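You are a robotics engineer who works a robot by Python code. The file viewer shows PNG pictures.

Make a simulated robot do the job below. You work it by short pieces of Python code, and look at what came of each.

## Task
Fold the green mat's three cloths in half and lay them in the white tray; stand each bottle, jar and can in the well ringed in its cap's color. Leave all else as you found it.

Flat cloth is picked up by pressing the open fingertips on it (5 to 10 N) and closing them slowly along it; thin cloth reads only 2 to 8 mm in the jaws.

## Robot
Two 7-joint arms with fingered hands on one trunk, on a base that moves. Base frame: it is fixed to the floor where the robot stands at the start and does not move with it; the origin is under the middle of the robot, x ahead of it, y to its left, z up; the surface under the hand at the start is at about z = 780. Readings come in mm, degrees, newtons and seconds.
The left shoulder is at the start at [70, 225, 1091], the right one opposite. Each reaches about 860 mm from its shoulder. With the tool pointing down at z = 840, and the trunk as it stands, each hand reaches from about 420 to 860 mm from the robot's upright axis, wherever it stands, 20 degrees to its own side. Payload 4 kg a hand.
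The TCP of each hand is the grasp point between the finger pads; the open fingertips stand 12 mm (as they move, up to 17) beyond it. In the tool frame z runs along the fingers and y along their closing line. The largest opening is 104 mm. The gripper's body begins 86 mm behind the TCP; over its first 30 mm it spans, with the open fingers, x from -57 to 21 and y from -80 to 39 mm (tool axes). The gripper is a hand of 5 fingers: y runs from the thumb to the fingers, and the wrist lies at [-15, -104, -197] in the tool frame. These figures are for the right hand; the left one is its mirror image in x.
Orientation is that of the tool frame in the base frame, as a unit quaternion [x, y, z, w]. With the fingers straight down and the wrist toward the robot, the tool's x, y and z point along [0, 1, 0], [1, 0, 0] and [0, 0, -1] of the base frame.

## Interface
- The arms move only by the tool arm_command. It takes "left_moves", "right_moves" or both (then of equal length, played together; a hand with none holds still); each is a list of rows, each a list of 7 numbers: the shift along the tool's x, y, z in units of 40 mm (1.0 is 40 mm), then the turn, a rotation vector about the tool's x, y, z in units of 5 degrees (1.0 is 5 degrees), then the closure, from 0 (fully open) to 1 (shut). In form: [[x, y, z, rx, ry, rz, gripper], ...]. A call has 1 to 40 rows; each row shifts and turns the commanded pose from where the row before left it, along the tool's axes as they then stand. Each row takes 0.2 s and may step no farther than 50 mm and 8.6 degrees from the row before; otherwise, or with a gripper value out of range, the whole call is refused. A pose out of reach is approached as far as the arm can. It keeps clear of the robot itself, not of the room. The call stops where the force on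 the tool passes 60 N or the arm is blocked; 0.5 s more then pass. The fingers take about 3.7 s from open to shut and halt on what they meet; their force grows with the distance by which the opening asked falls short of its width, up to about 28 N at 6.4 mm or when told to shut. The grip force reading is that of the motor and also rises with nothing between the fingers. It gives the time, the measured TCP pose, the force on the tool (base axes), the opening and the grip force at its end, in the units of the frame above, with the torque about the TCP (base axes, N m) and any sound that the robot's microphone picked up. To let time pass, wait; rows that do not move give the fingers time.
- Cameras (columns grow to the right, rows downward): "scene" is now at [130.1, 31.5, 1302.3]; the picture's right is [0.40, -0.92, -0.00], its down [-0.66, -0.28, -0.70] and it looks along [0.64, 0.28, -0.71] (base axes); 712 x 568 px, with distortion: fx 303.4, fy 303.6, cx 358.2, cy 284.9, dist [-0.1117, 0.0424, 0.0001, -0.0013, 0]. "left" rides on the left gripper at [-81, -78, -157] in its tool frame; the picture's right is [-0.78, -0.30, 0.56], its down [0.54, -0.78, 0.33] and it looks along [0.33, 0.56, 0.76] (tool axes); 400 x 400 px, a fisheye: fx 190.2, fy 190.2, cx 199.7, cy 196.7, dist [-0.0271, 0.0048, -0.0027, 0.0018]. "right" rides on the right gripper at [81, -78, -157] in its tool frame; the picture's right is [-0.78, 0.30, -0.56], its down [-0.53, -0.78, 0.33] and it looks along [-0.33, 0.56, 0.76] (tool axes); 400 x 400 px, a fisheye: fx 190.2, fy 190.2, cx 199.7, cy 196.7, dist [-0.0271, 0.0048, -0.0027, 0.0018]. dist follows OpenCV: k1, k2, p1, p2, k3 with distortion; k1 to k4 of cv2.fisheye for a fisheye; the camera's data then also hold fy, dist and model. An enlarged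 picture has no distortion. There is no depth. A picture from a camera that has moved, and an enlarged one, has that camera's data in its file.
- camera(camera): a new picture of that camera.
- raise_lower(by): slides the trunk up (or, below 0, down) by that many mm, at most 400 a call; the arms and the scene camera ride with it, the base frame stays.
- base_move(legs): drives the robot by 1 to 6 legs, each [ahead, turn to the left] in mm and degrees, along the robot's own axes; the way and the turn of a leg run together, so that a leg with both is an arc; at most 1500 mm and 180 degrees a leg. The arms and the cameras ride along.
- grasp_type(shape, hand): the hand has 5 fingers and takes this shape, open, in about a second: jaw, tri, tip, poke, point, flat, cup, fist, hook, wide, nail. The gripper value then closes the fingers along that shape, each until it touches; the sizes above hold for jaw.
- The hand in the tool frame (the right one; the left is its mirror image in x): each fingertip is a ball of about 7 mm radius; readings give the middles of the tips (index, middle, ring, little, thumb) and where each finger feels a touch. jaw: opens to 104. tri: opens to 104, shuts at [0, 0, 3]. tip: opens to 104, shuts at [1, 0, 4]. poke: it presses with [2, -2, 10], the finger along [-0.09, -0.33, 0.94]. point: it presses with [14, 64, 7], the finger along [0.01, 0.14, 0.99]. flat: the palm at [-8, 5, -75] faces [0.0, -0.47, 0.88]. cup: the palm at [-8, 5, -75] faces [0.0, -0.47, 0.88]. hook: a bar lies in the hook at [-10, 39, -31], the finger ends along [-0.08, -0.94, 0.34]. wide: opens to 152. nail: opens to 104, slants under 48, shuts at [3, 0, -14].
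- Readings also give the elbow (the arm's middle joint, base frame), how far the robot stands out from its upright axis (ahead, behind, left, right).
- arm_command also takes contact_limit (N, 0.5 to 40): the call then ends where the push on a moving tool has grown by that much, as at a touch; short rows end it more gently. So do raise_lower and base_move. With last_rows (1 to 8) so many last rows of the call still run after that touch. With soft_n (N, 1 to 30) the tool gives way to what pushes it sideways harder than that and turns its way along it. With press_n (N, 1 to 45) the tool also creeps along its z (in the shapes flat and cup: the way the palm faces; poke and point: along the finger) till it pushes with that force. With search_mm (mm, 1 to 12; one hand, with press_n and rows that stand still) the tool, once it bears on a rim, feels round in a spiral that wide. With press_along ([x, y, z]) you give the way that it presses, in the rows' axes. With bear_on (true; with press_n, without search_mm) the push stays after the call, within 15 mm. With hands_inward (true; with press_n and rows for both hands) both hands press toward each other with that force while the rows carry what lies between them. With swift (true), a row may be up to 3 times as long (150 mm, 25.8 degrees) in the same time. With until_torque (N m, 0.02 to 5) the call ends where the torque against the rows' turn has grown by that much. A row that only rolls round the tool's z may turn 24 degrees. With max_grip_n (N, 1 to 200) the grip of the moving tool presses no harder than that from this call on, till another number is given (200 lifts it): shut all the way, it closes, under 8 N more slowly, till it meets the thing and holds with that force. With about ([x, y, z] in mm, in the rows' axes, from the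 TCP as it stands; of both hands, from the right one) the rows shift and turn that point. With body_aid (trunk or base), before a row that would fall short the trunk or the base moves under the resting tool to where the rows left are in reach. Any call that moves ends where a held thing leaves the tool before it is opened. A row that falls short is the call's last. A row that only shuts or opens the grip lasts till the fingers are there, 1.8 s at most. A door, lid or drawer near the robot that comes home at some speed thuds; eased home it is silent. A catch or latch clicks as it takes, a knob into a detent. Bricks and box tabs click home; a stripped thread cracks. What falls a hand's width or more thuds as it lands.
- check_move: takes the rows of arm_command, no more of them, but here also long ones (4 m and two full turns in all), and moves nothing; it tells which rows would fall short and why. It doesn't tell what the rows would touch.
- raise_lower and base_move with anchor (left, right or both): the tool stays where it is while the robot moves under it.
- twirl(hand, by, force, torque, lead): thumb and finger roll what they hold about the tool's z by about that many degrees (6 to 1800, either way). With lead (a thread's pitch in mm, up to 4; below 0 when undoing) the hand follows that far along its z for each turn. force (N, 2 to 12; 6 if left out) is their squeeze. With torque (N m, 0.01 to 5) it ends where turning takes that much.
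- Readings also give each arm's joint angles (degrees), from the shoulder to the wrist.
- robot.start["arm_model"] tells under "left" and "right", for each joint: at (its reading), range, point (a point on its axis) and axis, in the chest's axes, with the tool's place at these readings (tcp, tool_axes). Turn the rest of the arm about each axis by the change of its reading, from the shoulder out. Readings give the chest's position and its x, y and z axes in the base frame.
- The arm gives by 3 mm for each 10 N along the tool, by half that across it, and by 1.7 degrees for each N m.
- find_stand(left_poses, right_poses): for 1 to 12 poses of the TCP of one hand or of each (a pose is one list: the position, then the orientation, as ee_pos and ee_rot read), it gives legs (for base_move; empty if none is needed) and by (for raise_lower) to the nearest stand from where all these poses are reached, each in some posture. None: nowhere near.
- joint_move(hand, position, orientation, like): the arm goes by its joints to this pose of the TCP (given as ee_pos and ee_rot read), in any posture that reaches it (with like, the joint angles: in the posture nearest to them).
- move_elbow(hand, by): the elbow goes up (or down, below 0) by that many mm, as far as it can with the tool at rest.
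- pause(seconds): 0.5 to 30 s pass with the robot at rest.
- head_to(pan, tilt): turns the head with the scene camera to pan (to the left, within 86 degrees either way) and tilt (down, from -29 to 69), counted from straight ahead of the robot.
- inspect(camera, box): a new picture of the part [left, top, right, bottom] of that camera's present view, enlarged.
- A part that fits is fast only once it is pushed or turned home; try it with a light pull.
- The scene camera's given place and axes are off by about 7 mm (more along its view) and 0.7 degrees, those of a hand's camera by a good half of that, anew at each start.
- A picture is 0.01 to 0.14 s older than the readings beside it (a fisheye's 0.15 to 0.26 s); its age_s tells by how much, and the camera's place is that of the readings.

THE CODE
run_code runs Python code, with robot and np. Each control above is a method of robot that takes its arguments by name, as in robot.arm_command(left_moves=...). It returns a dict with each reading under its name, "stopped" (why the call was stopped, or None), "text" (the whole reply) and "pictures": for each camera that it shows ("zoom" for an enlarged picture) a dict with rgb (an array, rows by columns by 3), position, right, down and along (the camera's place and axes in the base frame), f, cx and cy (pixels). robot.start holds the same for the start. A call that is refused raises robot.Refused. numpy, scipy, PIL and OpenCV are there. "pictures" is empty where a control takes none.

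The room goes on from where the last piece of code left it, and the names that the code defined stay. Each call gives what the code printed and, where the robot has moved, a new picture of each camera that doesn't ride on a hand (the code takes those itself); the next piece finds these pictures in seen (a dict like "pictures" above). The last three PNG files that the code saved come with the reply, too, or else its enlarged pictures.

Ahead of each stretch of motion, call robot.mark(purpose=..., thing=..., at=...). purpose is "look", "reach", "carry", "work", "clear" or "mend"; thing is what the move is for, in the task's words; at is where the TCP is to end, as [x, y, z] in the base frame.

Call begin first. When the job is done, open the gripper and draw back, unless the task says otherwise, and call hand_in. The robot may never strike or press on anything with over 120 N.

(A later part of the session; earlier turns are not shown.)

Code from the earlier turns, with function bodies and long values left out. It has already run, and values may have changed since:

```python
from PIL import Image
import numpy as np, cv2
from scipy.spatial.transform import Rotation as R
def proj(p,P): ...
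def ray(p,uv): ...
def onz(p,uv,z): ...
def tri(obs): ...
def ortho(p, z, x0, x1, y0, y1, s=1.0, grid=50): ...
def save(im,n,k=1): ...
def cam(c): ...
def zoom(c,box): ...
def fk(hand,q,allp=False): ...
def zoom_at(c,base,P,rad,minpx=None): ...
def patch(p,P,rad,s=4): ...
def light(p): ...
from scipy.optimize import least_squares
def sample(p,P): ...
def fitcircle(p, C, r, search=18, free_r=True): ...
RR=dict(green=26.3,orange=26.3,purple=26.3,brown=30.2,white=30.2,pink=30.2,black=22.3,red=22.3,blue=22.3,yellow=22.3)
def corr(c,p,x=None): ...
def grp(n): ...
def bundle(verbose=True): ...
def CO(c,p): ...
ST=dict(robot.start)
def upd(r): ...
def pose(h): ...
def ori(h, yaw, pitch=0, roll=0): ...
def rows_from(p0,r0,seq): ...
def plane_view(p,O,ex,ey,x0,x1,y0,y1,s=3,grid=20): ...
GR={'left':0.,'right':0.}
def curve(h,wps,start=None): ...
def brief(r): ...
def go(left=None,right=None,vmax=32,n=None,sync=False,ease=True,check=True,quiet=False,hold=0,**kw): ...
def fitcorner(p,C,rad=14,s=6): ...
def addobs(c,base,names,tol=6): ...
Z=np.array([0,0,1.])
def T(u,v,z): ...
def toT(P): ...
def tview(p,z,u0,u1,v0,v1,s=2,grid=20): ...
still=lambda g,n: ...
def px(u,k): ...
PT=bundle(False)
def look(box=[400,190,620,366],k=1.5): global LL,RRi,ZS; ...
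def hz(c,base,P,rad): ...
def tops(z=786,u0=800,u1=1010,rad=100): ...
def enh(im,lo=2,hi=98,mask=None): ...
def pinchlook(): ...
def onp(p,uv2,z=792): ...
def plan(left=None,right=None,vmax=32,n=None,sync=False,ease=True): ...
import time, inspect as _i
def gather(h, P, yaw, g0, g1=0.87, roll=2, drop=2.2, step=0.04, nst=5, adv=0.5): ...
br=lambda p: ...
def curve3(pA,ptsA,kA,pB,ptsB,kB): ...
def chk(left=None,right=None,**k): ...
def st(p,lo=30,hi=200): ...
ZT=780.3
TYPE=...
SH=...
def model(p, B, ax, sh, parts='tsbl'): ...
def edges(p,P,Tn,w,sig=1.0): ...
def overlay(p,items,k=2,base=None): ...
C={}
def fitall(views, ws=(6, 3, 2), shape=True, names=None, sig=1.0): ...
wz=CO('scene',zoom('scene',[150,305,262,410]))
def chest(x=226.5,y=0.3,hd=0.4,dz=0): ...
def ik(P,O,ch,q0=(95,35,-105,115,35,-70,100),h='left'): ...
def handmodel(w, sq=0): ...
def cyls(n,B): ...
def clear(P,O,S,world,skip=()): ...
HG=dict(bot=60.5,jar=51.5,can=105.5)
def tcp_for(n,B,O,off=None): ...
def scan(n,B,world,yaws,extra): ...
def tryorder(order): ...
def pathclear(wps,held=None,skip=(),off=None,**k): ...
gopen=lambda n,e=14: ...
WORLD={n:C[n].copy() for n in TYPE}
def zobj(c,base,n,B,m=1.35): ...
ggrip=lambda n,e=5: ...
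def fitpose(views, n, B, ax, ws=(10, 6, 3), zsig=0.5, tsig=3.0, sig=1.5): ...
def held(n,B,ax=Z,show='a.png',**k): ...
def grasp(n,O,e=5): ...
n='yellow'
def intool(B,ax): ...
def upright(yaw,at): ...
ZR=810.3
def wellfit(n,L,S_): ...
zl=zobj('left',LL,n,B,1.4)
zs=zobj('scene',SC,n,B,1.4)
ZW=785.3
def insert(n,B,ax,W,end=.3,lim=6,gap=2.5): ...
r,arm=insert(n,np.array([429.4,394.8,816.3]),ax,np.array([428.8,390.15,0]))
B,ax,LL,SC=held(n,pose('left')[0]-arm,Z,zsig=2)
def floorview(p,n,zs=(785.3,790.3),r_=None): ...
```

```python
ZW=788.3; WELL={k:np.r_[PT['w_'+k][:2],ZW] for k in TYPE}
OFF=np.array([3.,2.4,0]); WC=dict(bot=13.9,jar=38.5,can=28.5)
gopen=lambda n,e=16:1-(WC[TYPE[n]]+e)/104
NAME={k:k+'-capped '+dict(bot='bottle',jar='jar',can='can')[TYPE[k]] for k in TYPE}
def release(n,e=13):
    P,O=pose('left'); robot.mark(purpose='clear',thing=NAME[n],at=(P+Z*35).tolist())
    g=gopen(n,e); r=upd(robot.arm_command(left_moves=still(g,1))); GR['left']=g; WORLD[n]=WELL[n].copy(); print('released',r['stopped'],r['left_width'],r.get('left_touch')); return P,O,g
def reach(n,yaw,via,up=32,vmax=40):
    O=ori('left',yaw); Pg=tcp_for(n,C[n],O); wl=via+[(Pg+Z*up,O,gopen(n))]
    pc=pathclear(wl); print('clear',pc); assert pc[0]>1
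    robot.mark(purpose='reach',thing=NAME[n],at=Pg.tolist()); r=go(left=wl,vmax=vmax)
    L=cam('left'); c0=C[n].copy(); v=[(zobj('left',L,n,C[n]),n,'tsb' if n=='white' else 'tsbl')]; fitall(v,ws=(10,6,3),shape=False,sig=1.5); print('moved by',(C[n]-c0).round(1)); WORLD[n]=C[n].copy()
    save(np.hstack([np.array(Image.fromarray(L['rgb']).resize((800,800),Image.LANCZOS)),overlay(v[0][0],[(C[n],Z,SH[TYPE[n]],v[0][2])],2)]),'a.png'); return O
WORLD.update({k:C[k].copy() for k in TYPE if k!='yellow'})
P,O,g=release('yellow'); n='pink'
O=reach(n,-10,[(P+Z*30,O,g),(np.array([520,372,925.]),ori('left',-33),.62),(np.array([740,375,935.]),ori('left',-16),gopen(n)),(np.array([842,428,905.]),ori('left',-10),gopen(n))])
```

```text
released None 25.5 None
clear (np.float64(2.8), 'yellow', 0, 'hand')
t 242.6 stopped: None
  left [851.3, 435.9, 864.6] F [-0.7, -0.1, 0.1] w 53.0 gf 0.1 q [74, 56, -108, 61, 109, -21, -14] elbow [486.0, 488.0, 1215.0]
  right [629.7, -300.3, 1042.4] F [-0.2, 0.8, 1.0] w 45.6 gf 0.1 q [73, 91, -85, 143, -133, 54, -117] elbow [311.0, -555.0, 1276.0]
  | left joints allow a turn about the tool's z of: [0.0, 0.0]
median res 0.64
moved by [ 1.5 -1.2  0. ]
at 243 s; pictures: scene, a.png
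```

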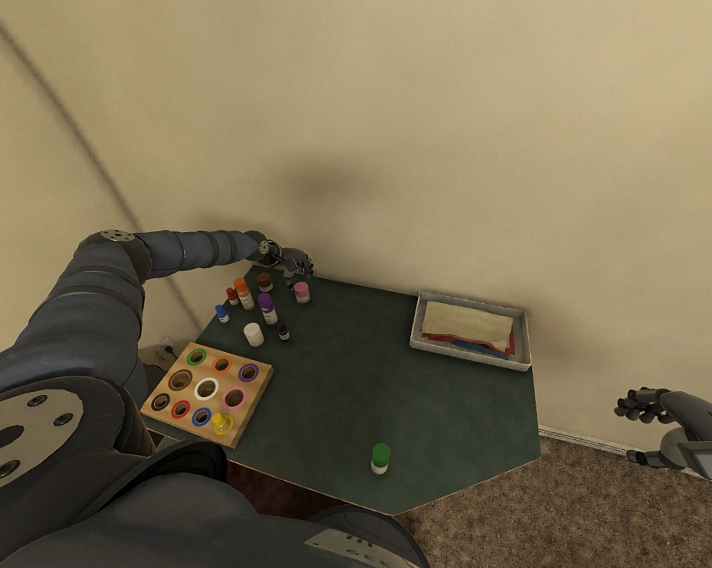

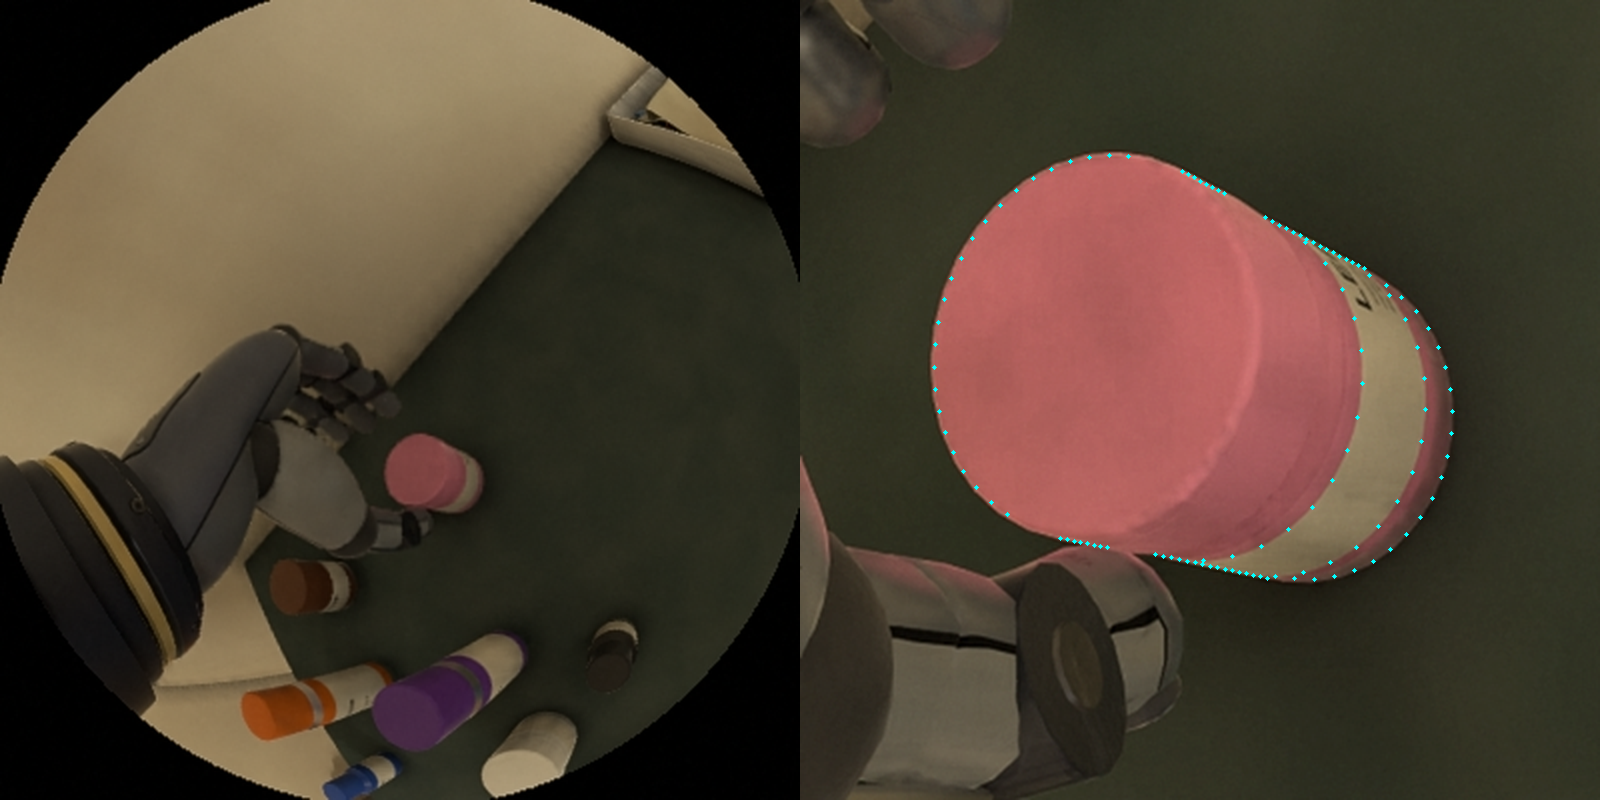

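```python
def grasp(n,O):
    Pg=tcp_for(n,C[n],O); r=go(left=[(Pg,O,GR['left'])],vmax=16,quiet=True)
    if r['stopped']: brief(r); return None
    r=upd(robot.arm_command(left_moves=still(1,1),max_grip_n=10)); GR['left']=1.; brief(r); print(r['left_fingertips'],'aim',Pg.round(1))
    B,ax,L,S_=held(n,C[n],zsig=.05); return intool(B,ax)
bt,at=grasp(n,O)
```

```text
t 244.9 stopped: None
  left [851.2, 435.9, 831.8] F [0.1, -0.6, 1.8] w 34.3 gf 9.9 q [67, 52, -103, 55, 113, -20, -21] elbow [492.0, 476.0, 1190.0]
  right [629.7, -300.3, 1042.4] F [-0.1, 0.8, 1.0] w 45.6 gf 0.1 q [73, 91, -85, 143, -133, 54, -117] elbow [311.0, -555.0, 1276.0]
  | left_mean force: [0.31, -0.4, 1.48]
  | left_touch: [[-5.0, 18.1, 5.4], [8.6, 20.0, 4.2], -, -, [1.6, -20.6, 3.5]]
  | right_mean force: [-0.14, 0.89, 0.99]
  | left joints allow a turn about the tool's z of: [0.0, 0.0]
[[-5.8, 24.0, 3.3], [11.5, 24.5, 3.9], [26.5, 18.0, -0.2], [43.3, 20.2, -12.5], [0.1, -26.3, 2.7]] aim [852.  435.9 831.8]
base [852.3 439.5 780.3] tilt [ 1.9 -1.1] res 1.28 | in tool [ 3.6  0.6 51.5] [ 0.7 -1.9]
at 245 s; pictures: scene, a.png
```

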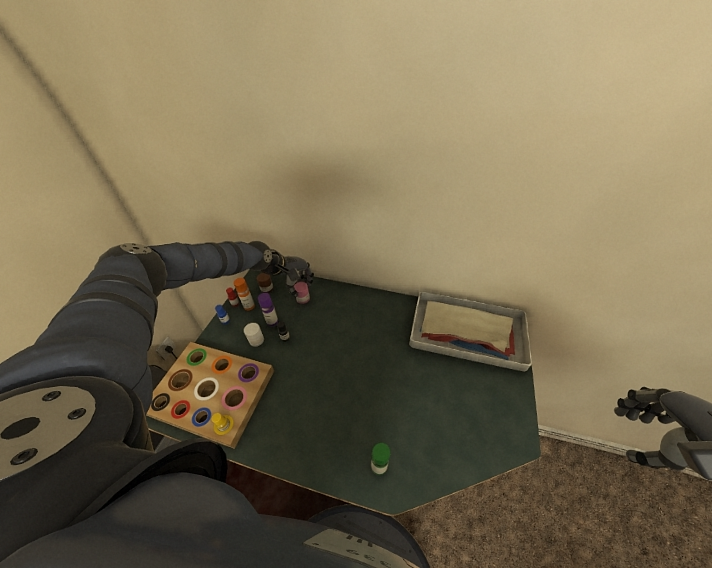

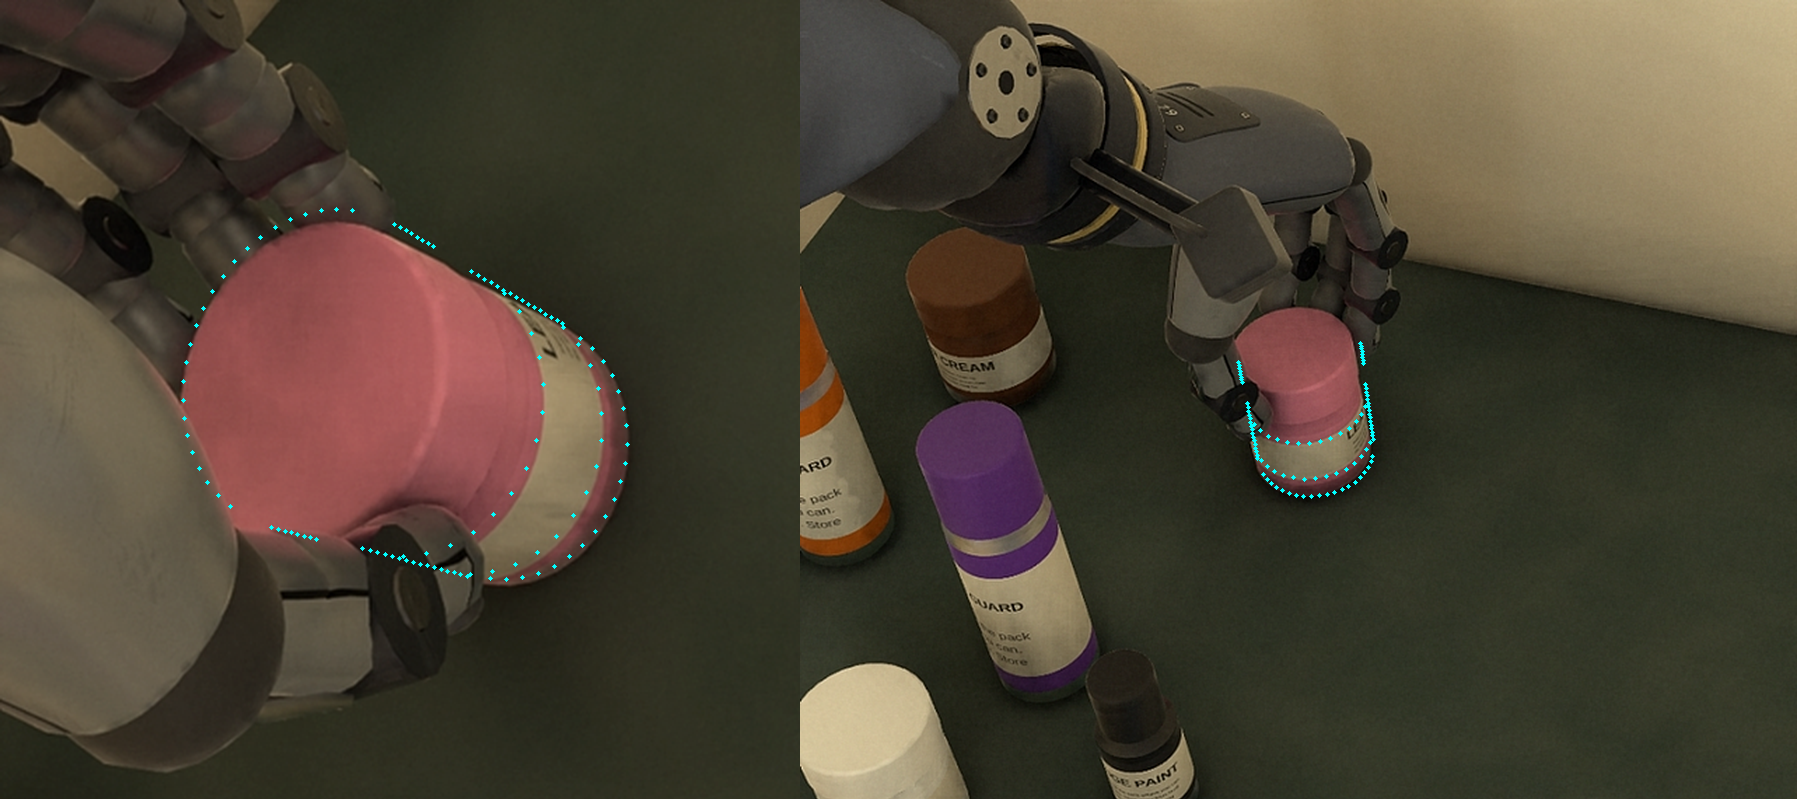

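```python
def unocc(p,P,n):
    Pt,O=pose('left'); S=handmodel(ST['left_width']); S=S[S[:,2]>-140]; X=Pt+O.apply(S[:,:3]); c=p['position']
    d=P-c; L=np.linalg.norm(d,axis=1); d/=L[:,None]; t=d@(X-c).T; dist=np.sqrt(np.maximum(((X-c)**2).sum(1)[None]-t**2,0))
    ok=~((dist<S[:,3][None]+1.5)&(t<L[:,None]-1)).any(1)
    for k,W in WORLD.items():
        if k==n: continue
        for x,y,r_,zt in cyls(k,W):
            for z in np.arange(W[2]+10,zt+.1,4):
                q=c+d*((z-c[2])/d[:,2])[:,None]; ok&=~((np.hypot(q[:,0]-x,q[:,1]-y)<r_+1)&(P[:,2]<z))
    inrack=(P[:,2]<ZR+.5)&(P[:,0]<610); return ok&~inrack
def fitpose(views,n,B,ax,ws=(12,8,5,3,3),zsig=.1,tsig=3.,sig=1.5,multi=2.5):
    sh=SH[TYPE[n]]; x0=np.r_[B,np.degrees(ax[:2]/ax[2])]; A=lambda x:np.r_[np.radians(x[3:]),1]/np.linalg.norm(np.r_[np.radians(x[3:]),1])
    M=[unocc(p,model(p,B,ax,sh,pa)[0],n) for p,pa in views]; res=[]
    for dx,dy in ([(0,0),(multi,0),(-multi,0),(0,multi),(0,-multi)] if multi else [(0,0)]):
        x=x0+[dx,dy,0,0,0]
        for w in ws:
            E=[]
            for (p,pa),m in zip(views,M):
                sc_=p['f']/np.linalg.norm(p['position']-B)/5.
                e,nn,ok=edges(p,*model(p,x[:3],A(x),sh,pa),max(2,w*sc_),max(1,sig*sc_)); E.append((e,nn,ok&m,sc_))
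            def f(x): return np.concatenate([(((proj(p,model(p,x[:3],A(x),sh,pa)[0])-e)*nn).sum(1))[ok]/sc_ for (p,pa),(e,nn,ok,sc_) in zip(views,E)])
            def g(x):
                r_=f(x); s_=w/3; return np.r_[np.sign(r_)*s_*np.sqrt(np.log1p((r_/s_)**2)),2*(x[2]-x0[2])/zsig,2*(x[3:]-x0[3:])/tsig]
            x=least_squares(g,x,diff_step=None,x_scale=1.,max_nfev=12).x
        r_=f(x); res.append((np.exp(-(r_/1.5)**2).sum()/sum(m.sum() for m in M),x))
    q,x=max(res,key=lambda a:a[0]); return x[:3],A(x),q
def held(n,B,ax=Z,show='a.png',use=('left','scene'),**k):
    L=cam('left'); S_=cam('scene'); pa='tsb' if n=='white' else 'tsbl'
    V_=[(zobj('left',L,n,B,1.6),pa),(zobj('scene',S_,n,B,1.6),pa)]
    B2,a2,res=fitpose([v for v,c in zip(V_,('left','scene')) if c in use],n,B,ax,**k); P,O=pose('left')
    print('base',B2.round(1),'tilt',np.degrees(a2[:2]).round(1),'score',round(res,2),'| in tool',O.inv().apply(B2-P).round(1),np.degrees(O.inv().apply(-a2)[:2]).round(1))
    ims=[overlay(p,[(B2,a2,SH[TYPE[n]],pa)],800/p['rgb'].shape[0]) for p,pa in V_]; save(np.hstack([i[:799] for i in ims]),show)
    return B2,a2,L,S_
t0=time.time(); B,ax,LL,SC=held(n,np.array([852,439.5,ZT]),use=('left',)); print(time.time()-t0); bt,at=intool(B,ax)
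B2,ax2,LL,SC=held(n,np.array([852,439.5,ZT]),show='b.png')
```

```text
base [851.8 439.4 780.3] tilt [0.6 0.1] score 0.86 | in tool [ 3.5  0.  51.5] [-0.2 -0.5]
2.8678176403045654
base [851.7 439.6 780.4] tilt [0.8 0. ] score 0.5 | in tool [ 3.6 -0.1 51.4] [-0.2 -0.7]
at 245 s; pictures: a.png, b.png
```

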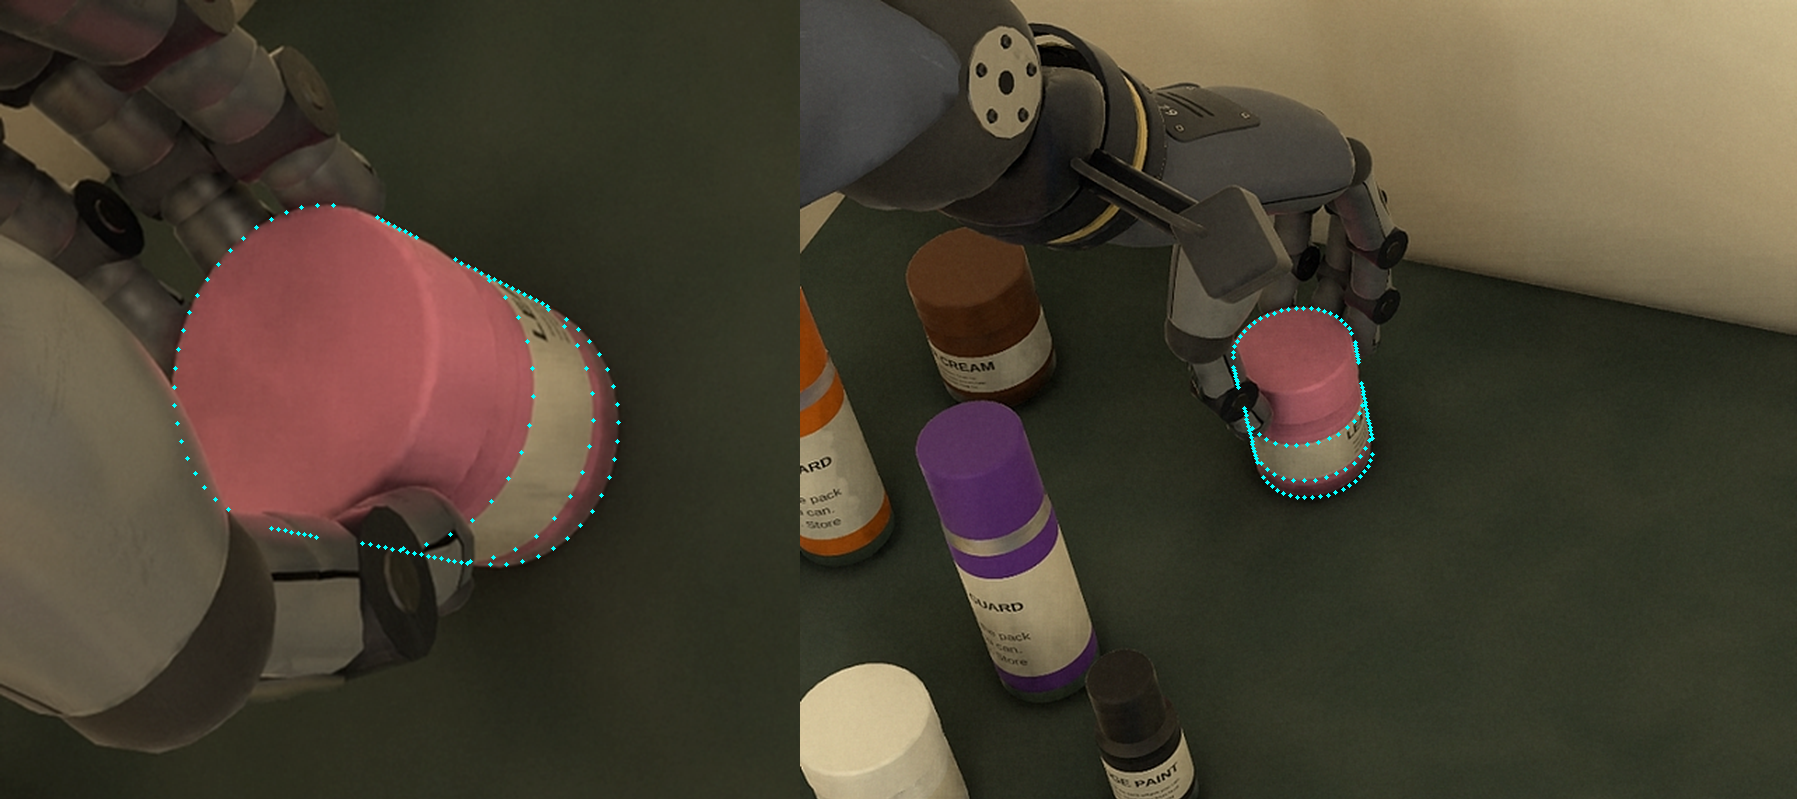

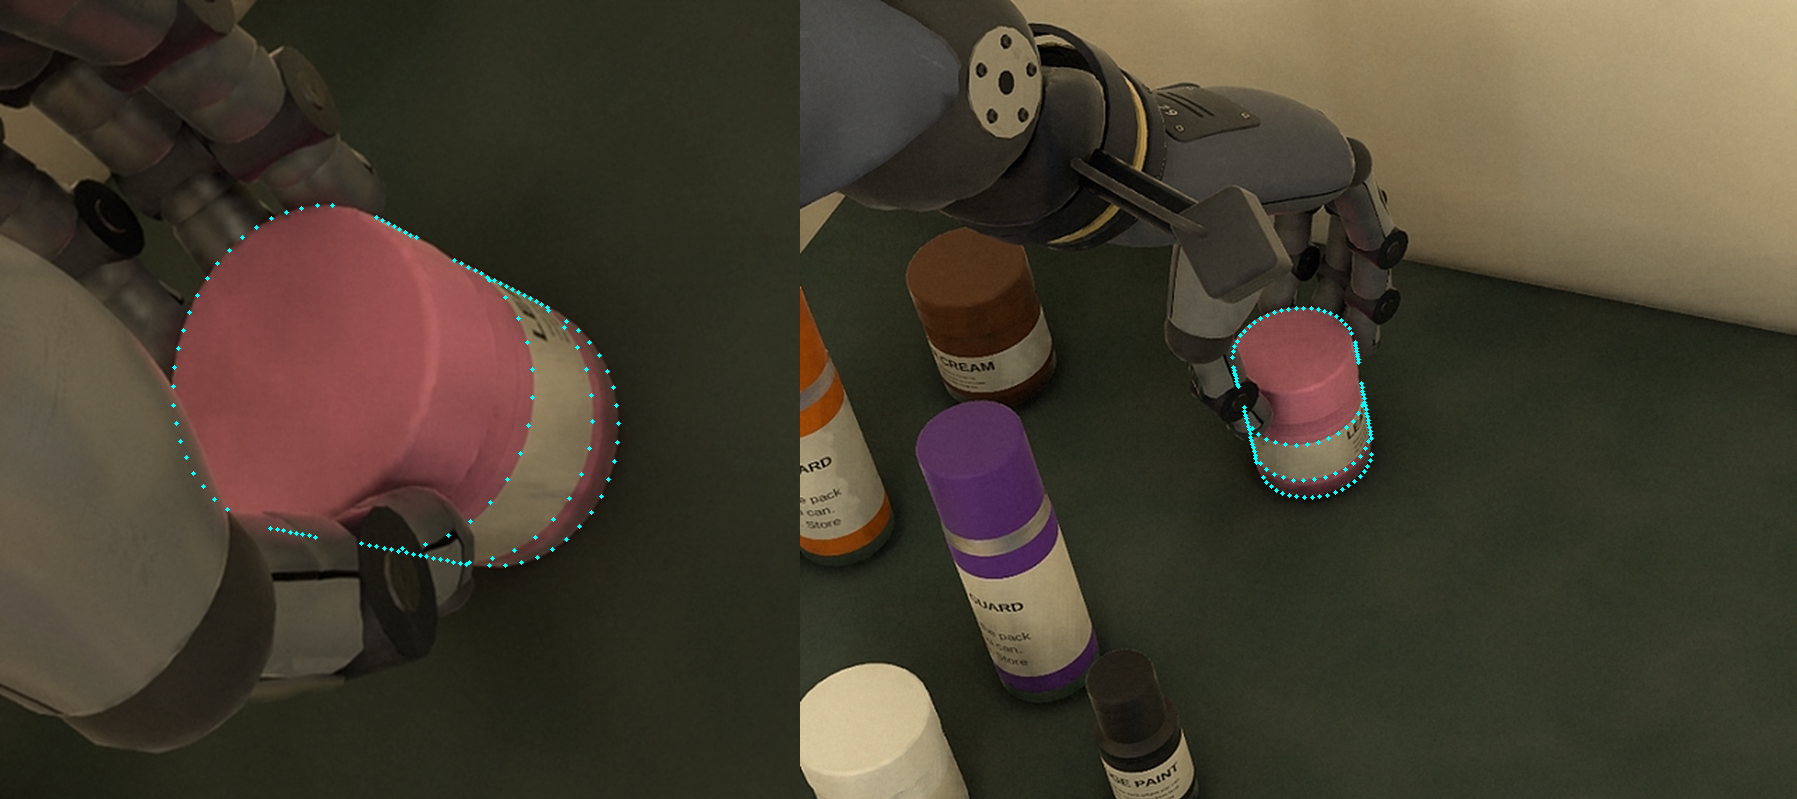

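```python
def carry(n,bt,at,yaw,via,vmax=38,lift=(0,0,30),down=(6,0,26)):
    Op=upright(yaw,at); Ph=PT['w_'+n]+Z*5.5-Op.apply(bt); P0,O0=pose('left')
    wl=[(P0+lift,O0,1)]+[(np.array(p,float),ori('left',y),1) for p,y in via]+[(Ph+down,Op,1),(Ph,Op,1)]
    pc=pathclear(wl,held=n); print('clear',pc); assert pc[0]>4
    robot.mark(purpose='carry',thing=NAME[n],at=(Ph-Z*27.5).tolist()); r=go(left=wl,vmax=vmax); print(r['left_fingertips'])
    P,O=pose('left'); B,ax,L,S_=held(n,P+O.apply(bt),O.apply(at),use=('left',)); wf=wellfit(n,L,S_); print('off',(B-wf['left']).round(2)); return B,ax,wf
B,ax,wf=carry(n,bt,at,-35,[((790,382,915),-14),((620,372,925),-27)],lift=(-2,-5,30))
```

```text
clear (np.float64(24.5), 'black', 17, 'held')
t 249.0 stopped: None
  left [489.0, 407.7, 868.9] F [-0.4, -0.5, -1.3] w 33.7 gf 9.8 q [90, 112, -137, 117, 108, -20, -58] elbow [182.0, 536.0, 1262.0]
  right [629.7, -300.4, 1042.5] F [0.9, -1.1, -2.0] w 45.6 gf 0.0 q [73, 91, -85, 143, -133, 54, -117] elbow [311.0, -555.0, 1275.0]
  | left_touch: [[-5.4, 19.3, 4.3], [8.6, 20.5, 3.5], -, -, [0.9, -21.5, 3.2]]
  | left joints allow a turn about the tool's z of: [200.0, 0.0]
[[-7.2, 24.6, 4.1], [11.5, 24.5, 3.9], [26.8, 17.5, 0.0], [42.9, 19.5, -11.4], [0.1, -26.3, 2.7]]
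base [491.1 410.  817.4] tilt [0.9 0.1] score 0.86 | in tool [ 3.2  0.5 51.5] [-0.5 -0.7]
well left [ 1.31 -1.64] 30.57 0.65
well scene [-0.15 -0.23] 30.43 0.74
off [-1.1   2.07  7.12]
at 249 s; pictures: scene, a.png
```

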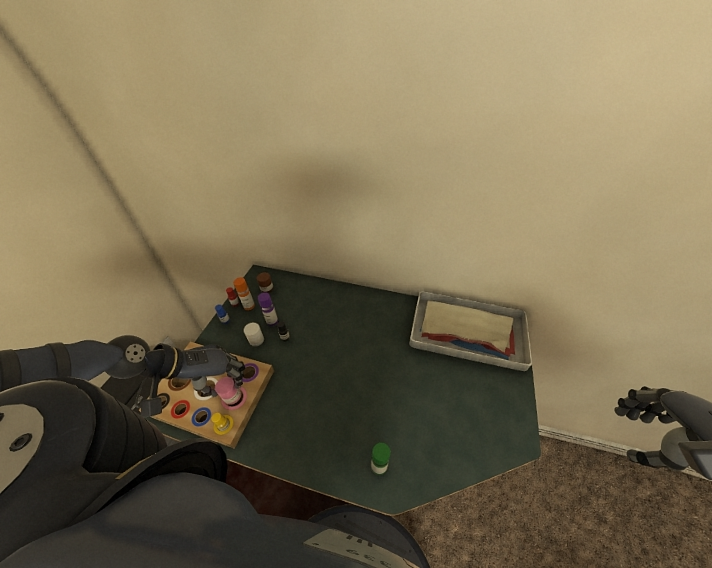

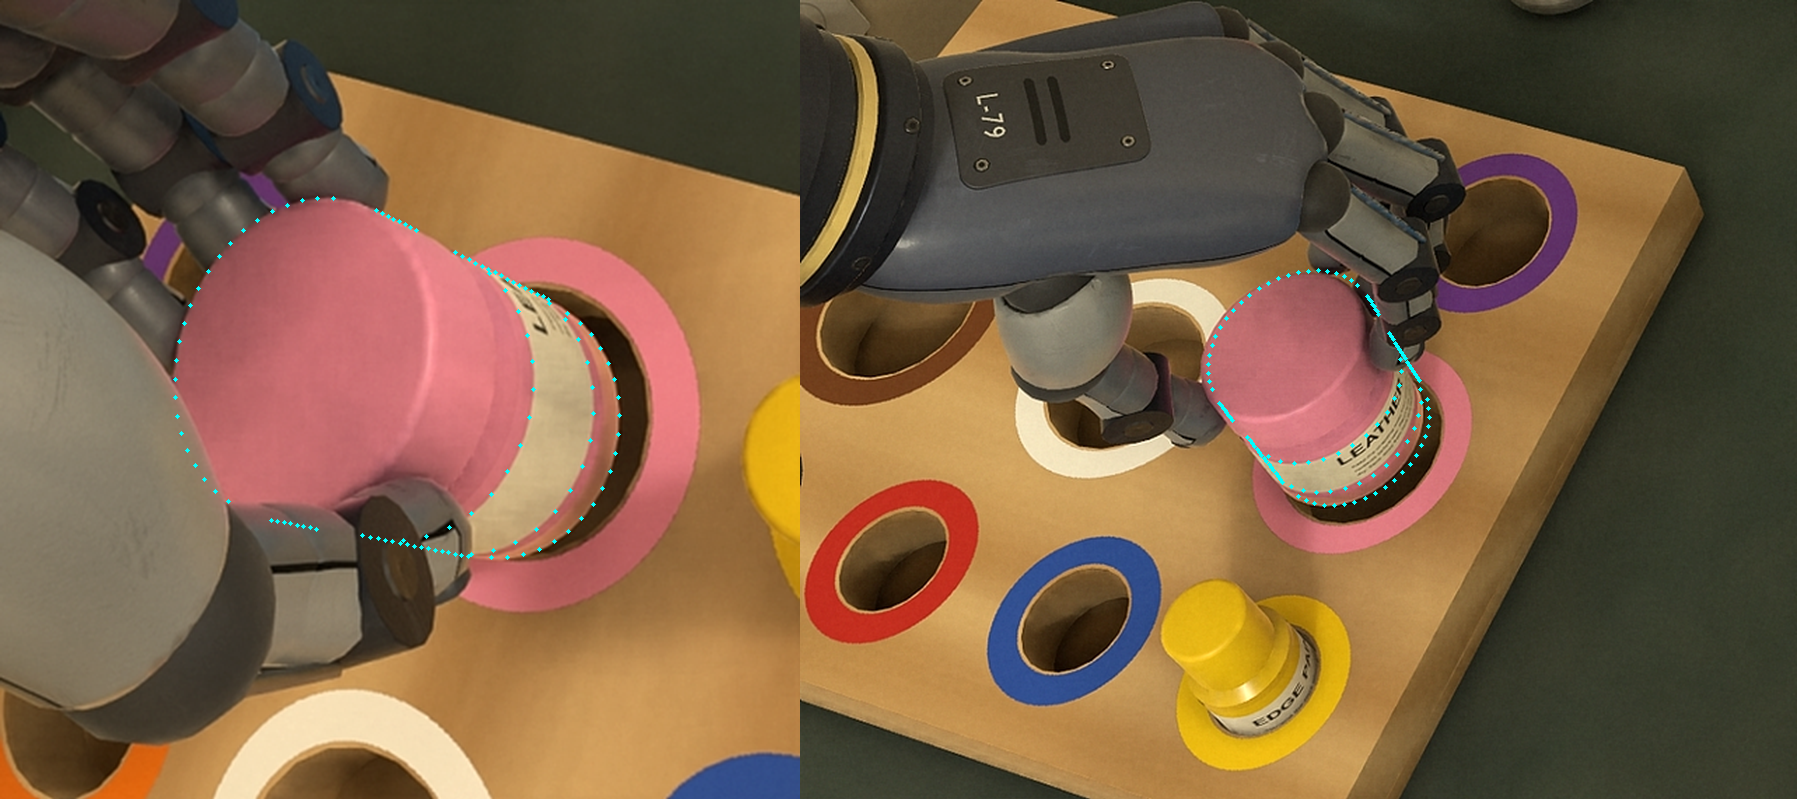

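```python
def offset(n,B,ax):
    L=cam('left'); S_=cam('scene'); wf=wellfit(n,L,S_); pa='tsb' if n=='white' else 'tsbl'; o={}; ims=[]
    for c,base in(('left',L),('scene',S_)):
        z=zobj(c,base,n,B,1.6); b_,a_,q=fitpose([(z,pa)],n,B,ax,tsig=3 if c=='left' else .5); o[c]=(b_-wf[c],a_,q); print(c,'off',(b_-wf[c]).round(2),'tilt',np.degrees(a_[:2]).round(1),round(q,2))
        ims.append(overlay(z,[(b_,a_,SH[TYPE[n]],pa)],800/z['rgb'].shape[0])[:799])
    save(np.hstack(ims),'a.png'); return o
def seat(n,B,ax,d,end=.5):
    r,arm=insert(n,B,ax,B-np.r_[d[:2],0],end=end); L=cam('left'); S_=cam('scene'); b_=pose('left')[0]-arm
    zl=zobj('left',L,n,b_,1.6); zs=zobj('scene',S_,n,b_,1.6)
    save(np.hstack([overlay(z,[(b_,Z,SH[TYPE[n]],'t')],800/z['rgb'].shape[0])[:799] for z in(zl,zs)]),'b.png'); return r
o=offset(n,B,ax)
assert np.linalg.norm((o['left'][0]-o['scene'][0])[:2])<1.2
r=seat(n,B,o['left'][1],.65*o['left'][0]+.35*o['scene'][0])
```

```text
well left [ 1.32 -1.63] 30.58 0.64
well scene [-0.14 -0.21] 30.45 0.72
left off [-1.24  2.07  7.13] tilt [1.  0.1] 0.85
scene off [-0.48  2.15  7.11] tilt [0.7 0.1] 0.81
t 251.3 stopped: None
  left [488.6, 404.6, 840.2] F [0.3, -0.3, 0.7] w 33.7 gf 10.3 q [96, 109, -148, 113, 114, -14, -66] elbow [198.0, 539.9, 1250.0]
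  right [629.8, -300.2, 1042.4] F [1.6, -1.5, -2.4] w 45.6 gf 0.1 q [73, 91, -85, 143, -133, 54, -117] elbow [311.0, -555.0, 1276.0]
  | left_touch: [[-5.6, 18.8, 4.4], [8.3, 20.0, 3.9], -, -, [1.0, -20.8, 3.3]]
  | left joints allow a turn about the tool's z of: [210.0, 0.0]
base z now 788.8
at 251 s; pictures: scene, a.png, b.png
```

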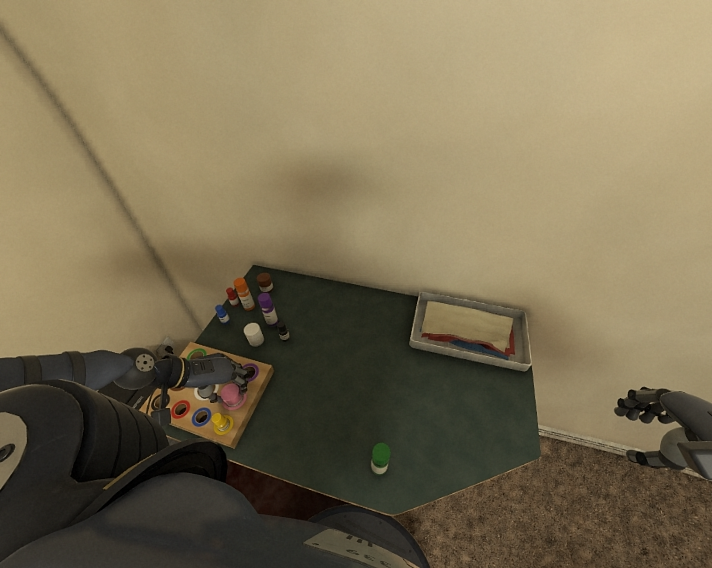

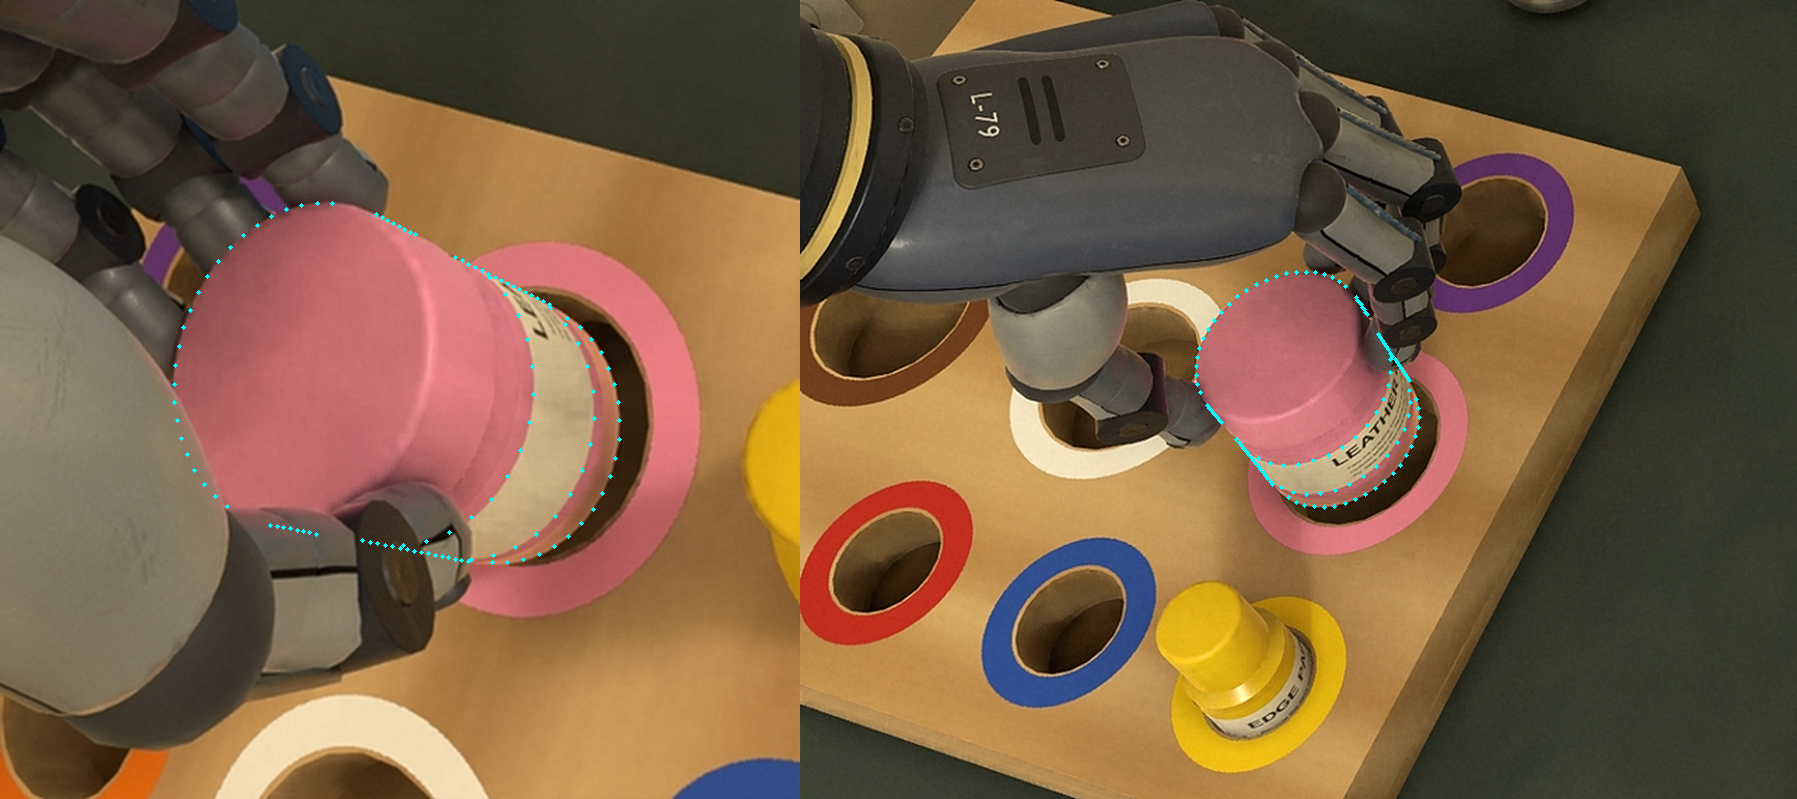

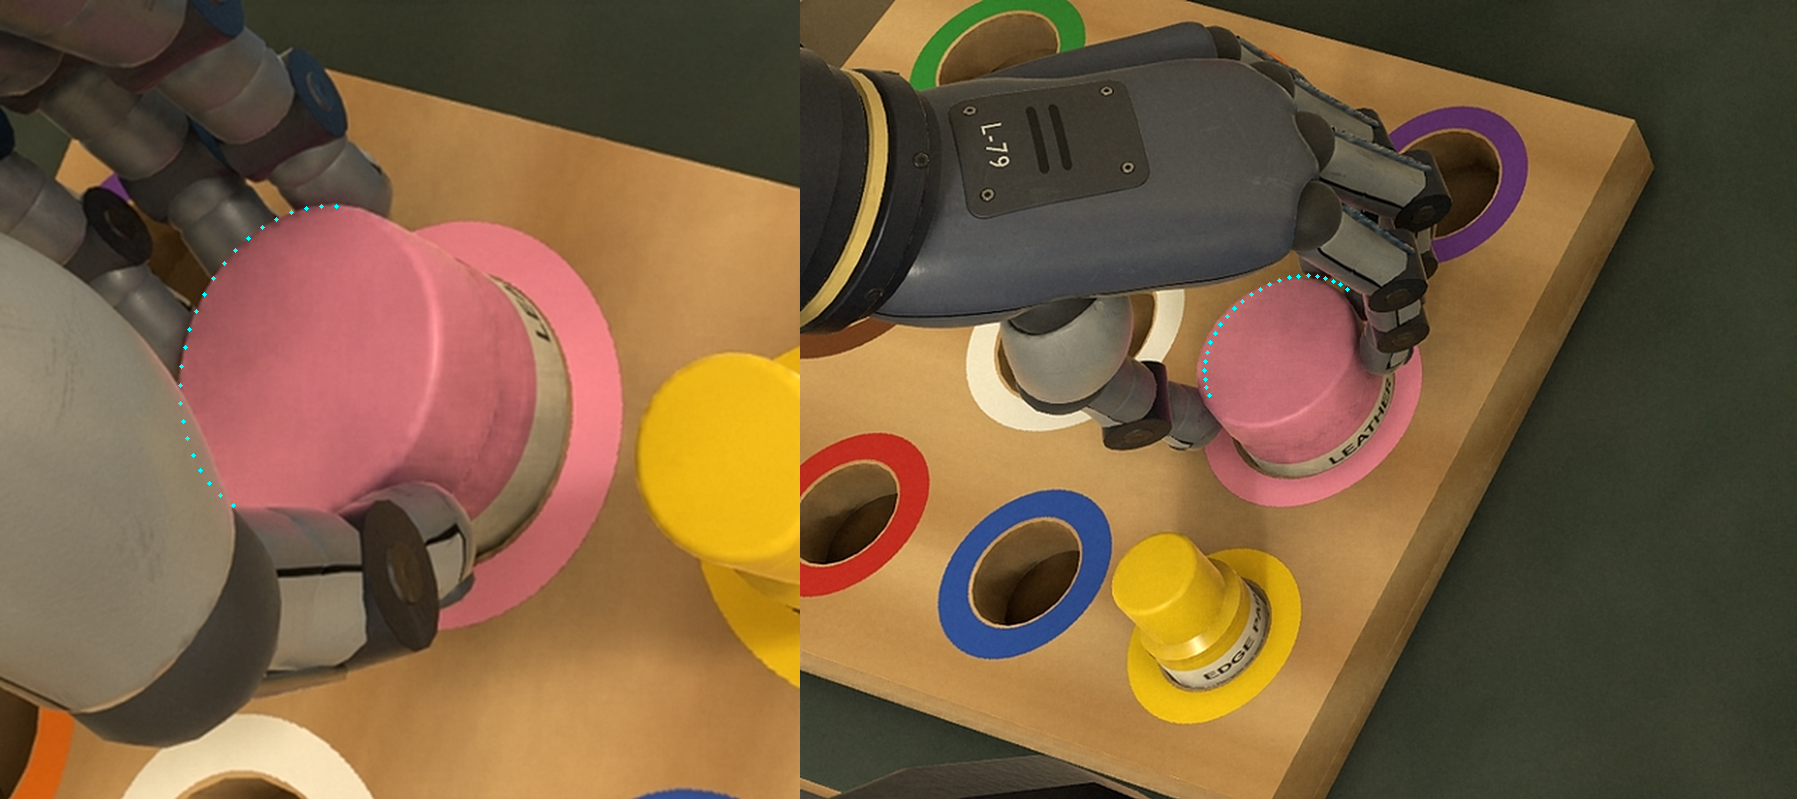

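```python
WC=dict(bot=13.9,jar=34.3,can=25.5); OFFS=dict(bot=np.array([3.1,2.4,0]),jar=np.array([3.3,.8,0]),can=np.array([3.2,1.4,0]))
def tcp_for(n,B,O,off=None): return B+Z*HG[TYPE[n]]-O.apply(OFFS[TYPE[n]])
P,O,g=release('pink',16); n='purple'
O=reach(n,-10,[(P+Z*30,O,g),(np.array([570,428,925.]),ori('left',-26),gopen(n)),(np.array([700,462,940.]),ori('left',-12),gopen(n))],up=33,vmax=36)
```

```text
released None 50.0 None
clear (np.float64(2.9), 'pink', 0, 'hand')
t 255.4 stopped: None
  left [732.2, 470.2, 918.2] F [-0.6, 0.0, -0.1] w 41.8 gf 0.0 q [75, 81, -104, 90, 90, -24, -2] elbow [361.0, 549.0, 1255.0]
  right [629.9, -300.4, 1042.4] F [1.3, 0.0, -3.2] w 45.6 gf 0.0 q [73, 91, -85, 143, -133, 54, -117] elbow [311.0, -555.0, 1276.0]
  | left joints allow a turn about the tool's z of: [0.0, 0.0]
median res 0.4
moved by [1.  0.2 0. ]
at 255 s; pictures: scene, a.png
```

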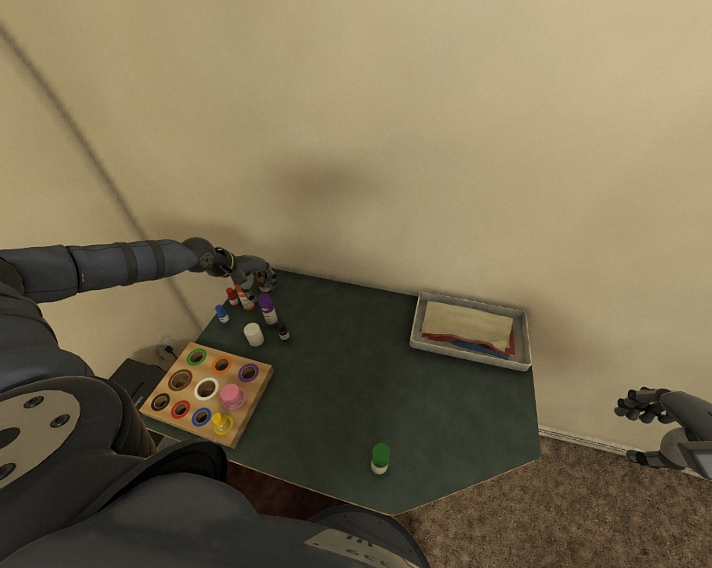

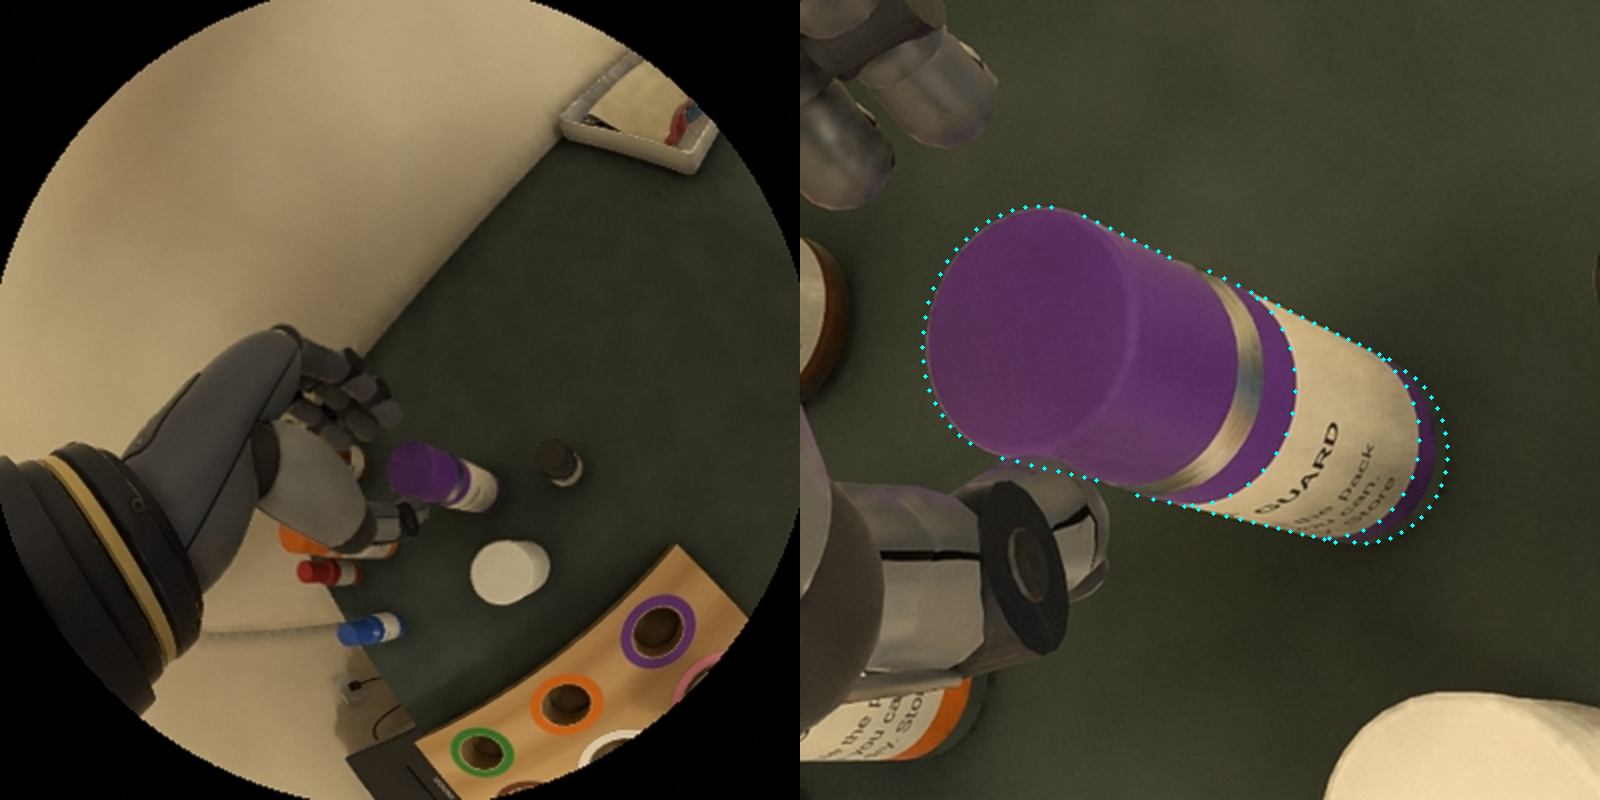

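```python
def grasp(n,O):
    Pg=tcp_for(n,C[n],O); r=go(left=[(Pg,O,GR['left'])],vmax=16,quiet=True)
    if r['stopped']: brief(r); return None
    r=upd(robot.arm_command(left_moves=still(1,1),max_grip_n=10)); GR['left']=1.; print(r['stopped'],r['left_ee_pos'],r['left_force'],r['left_width'],r['left_gripper_force'],r.get('left_touch')); print(r['left_fingertips'],'aim',Pg.round(1))
    B,ax,L,S_=held(n,C[n],use=('left',)); return intool(B,ax)
bt,at=grasp(n,O)
```

```text
None [732.4, 469.1, 886.5] [-0.1, 0.2, 2.2] 25.2 6.9 [[-4.3, 14.8, 3.9], [8.9, 14.5, 4.0], None, None, [1.5, -16.0, 3.0]]
[[-5.8, 19.4, 3.7], [11.6, 19.9, 3.6], [26.5, 13.8, 0.4], [43.7, 15.8, -12.3], [0.8, -22.8, 3.4]] aim [733.  469.7 885.8]
base [733.7 472.3 780.3] tilt [ 0.4 -0. ] score 0.8 | in tool [  2.9   0.1 106.2] [-0.3 -0.8]
at 258 s; pictures: scene, a.png
```

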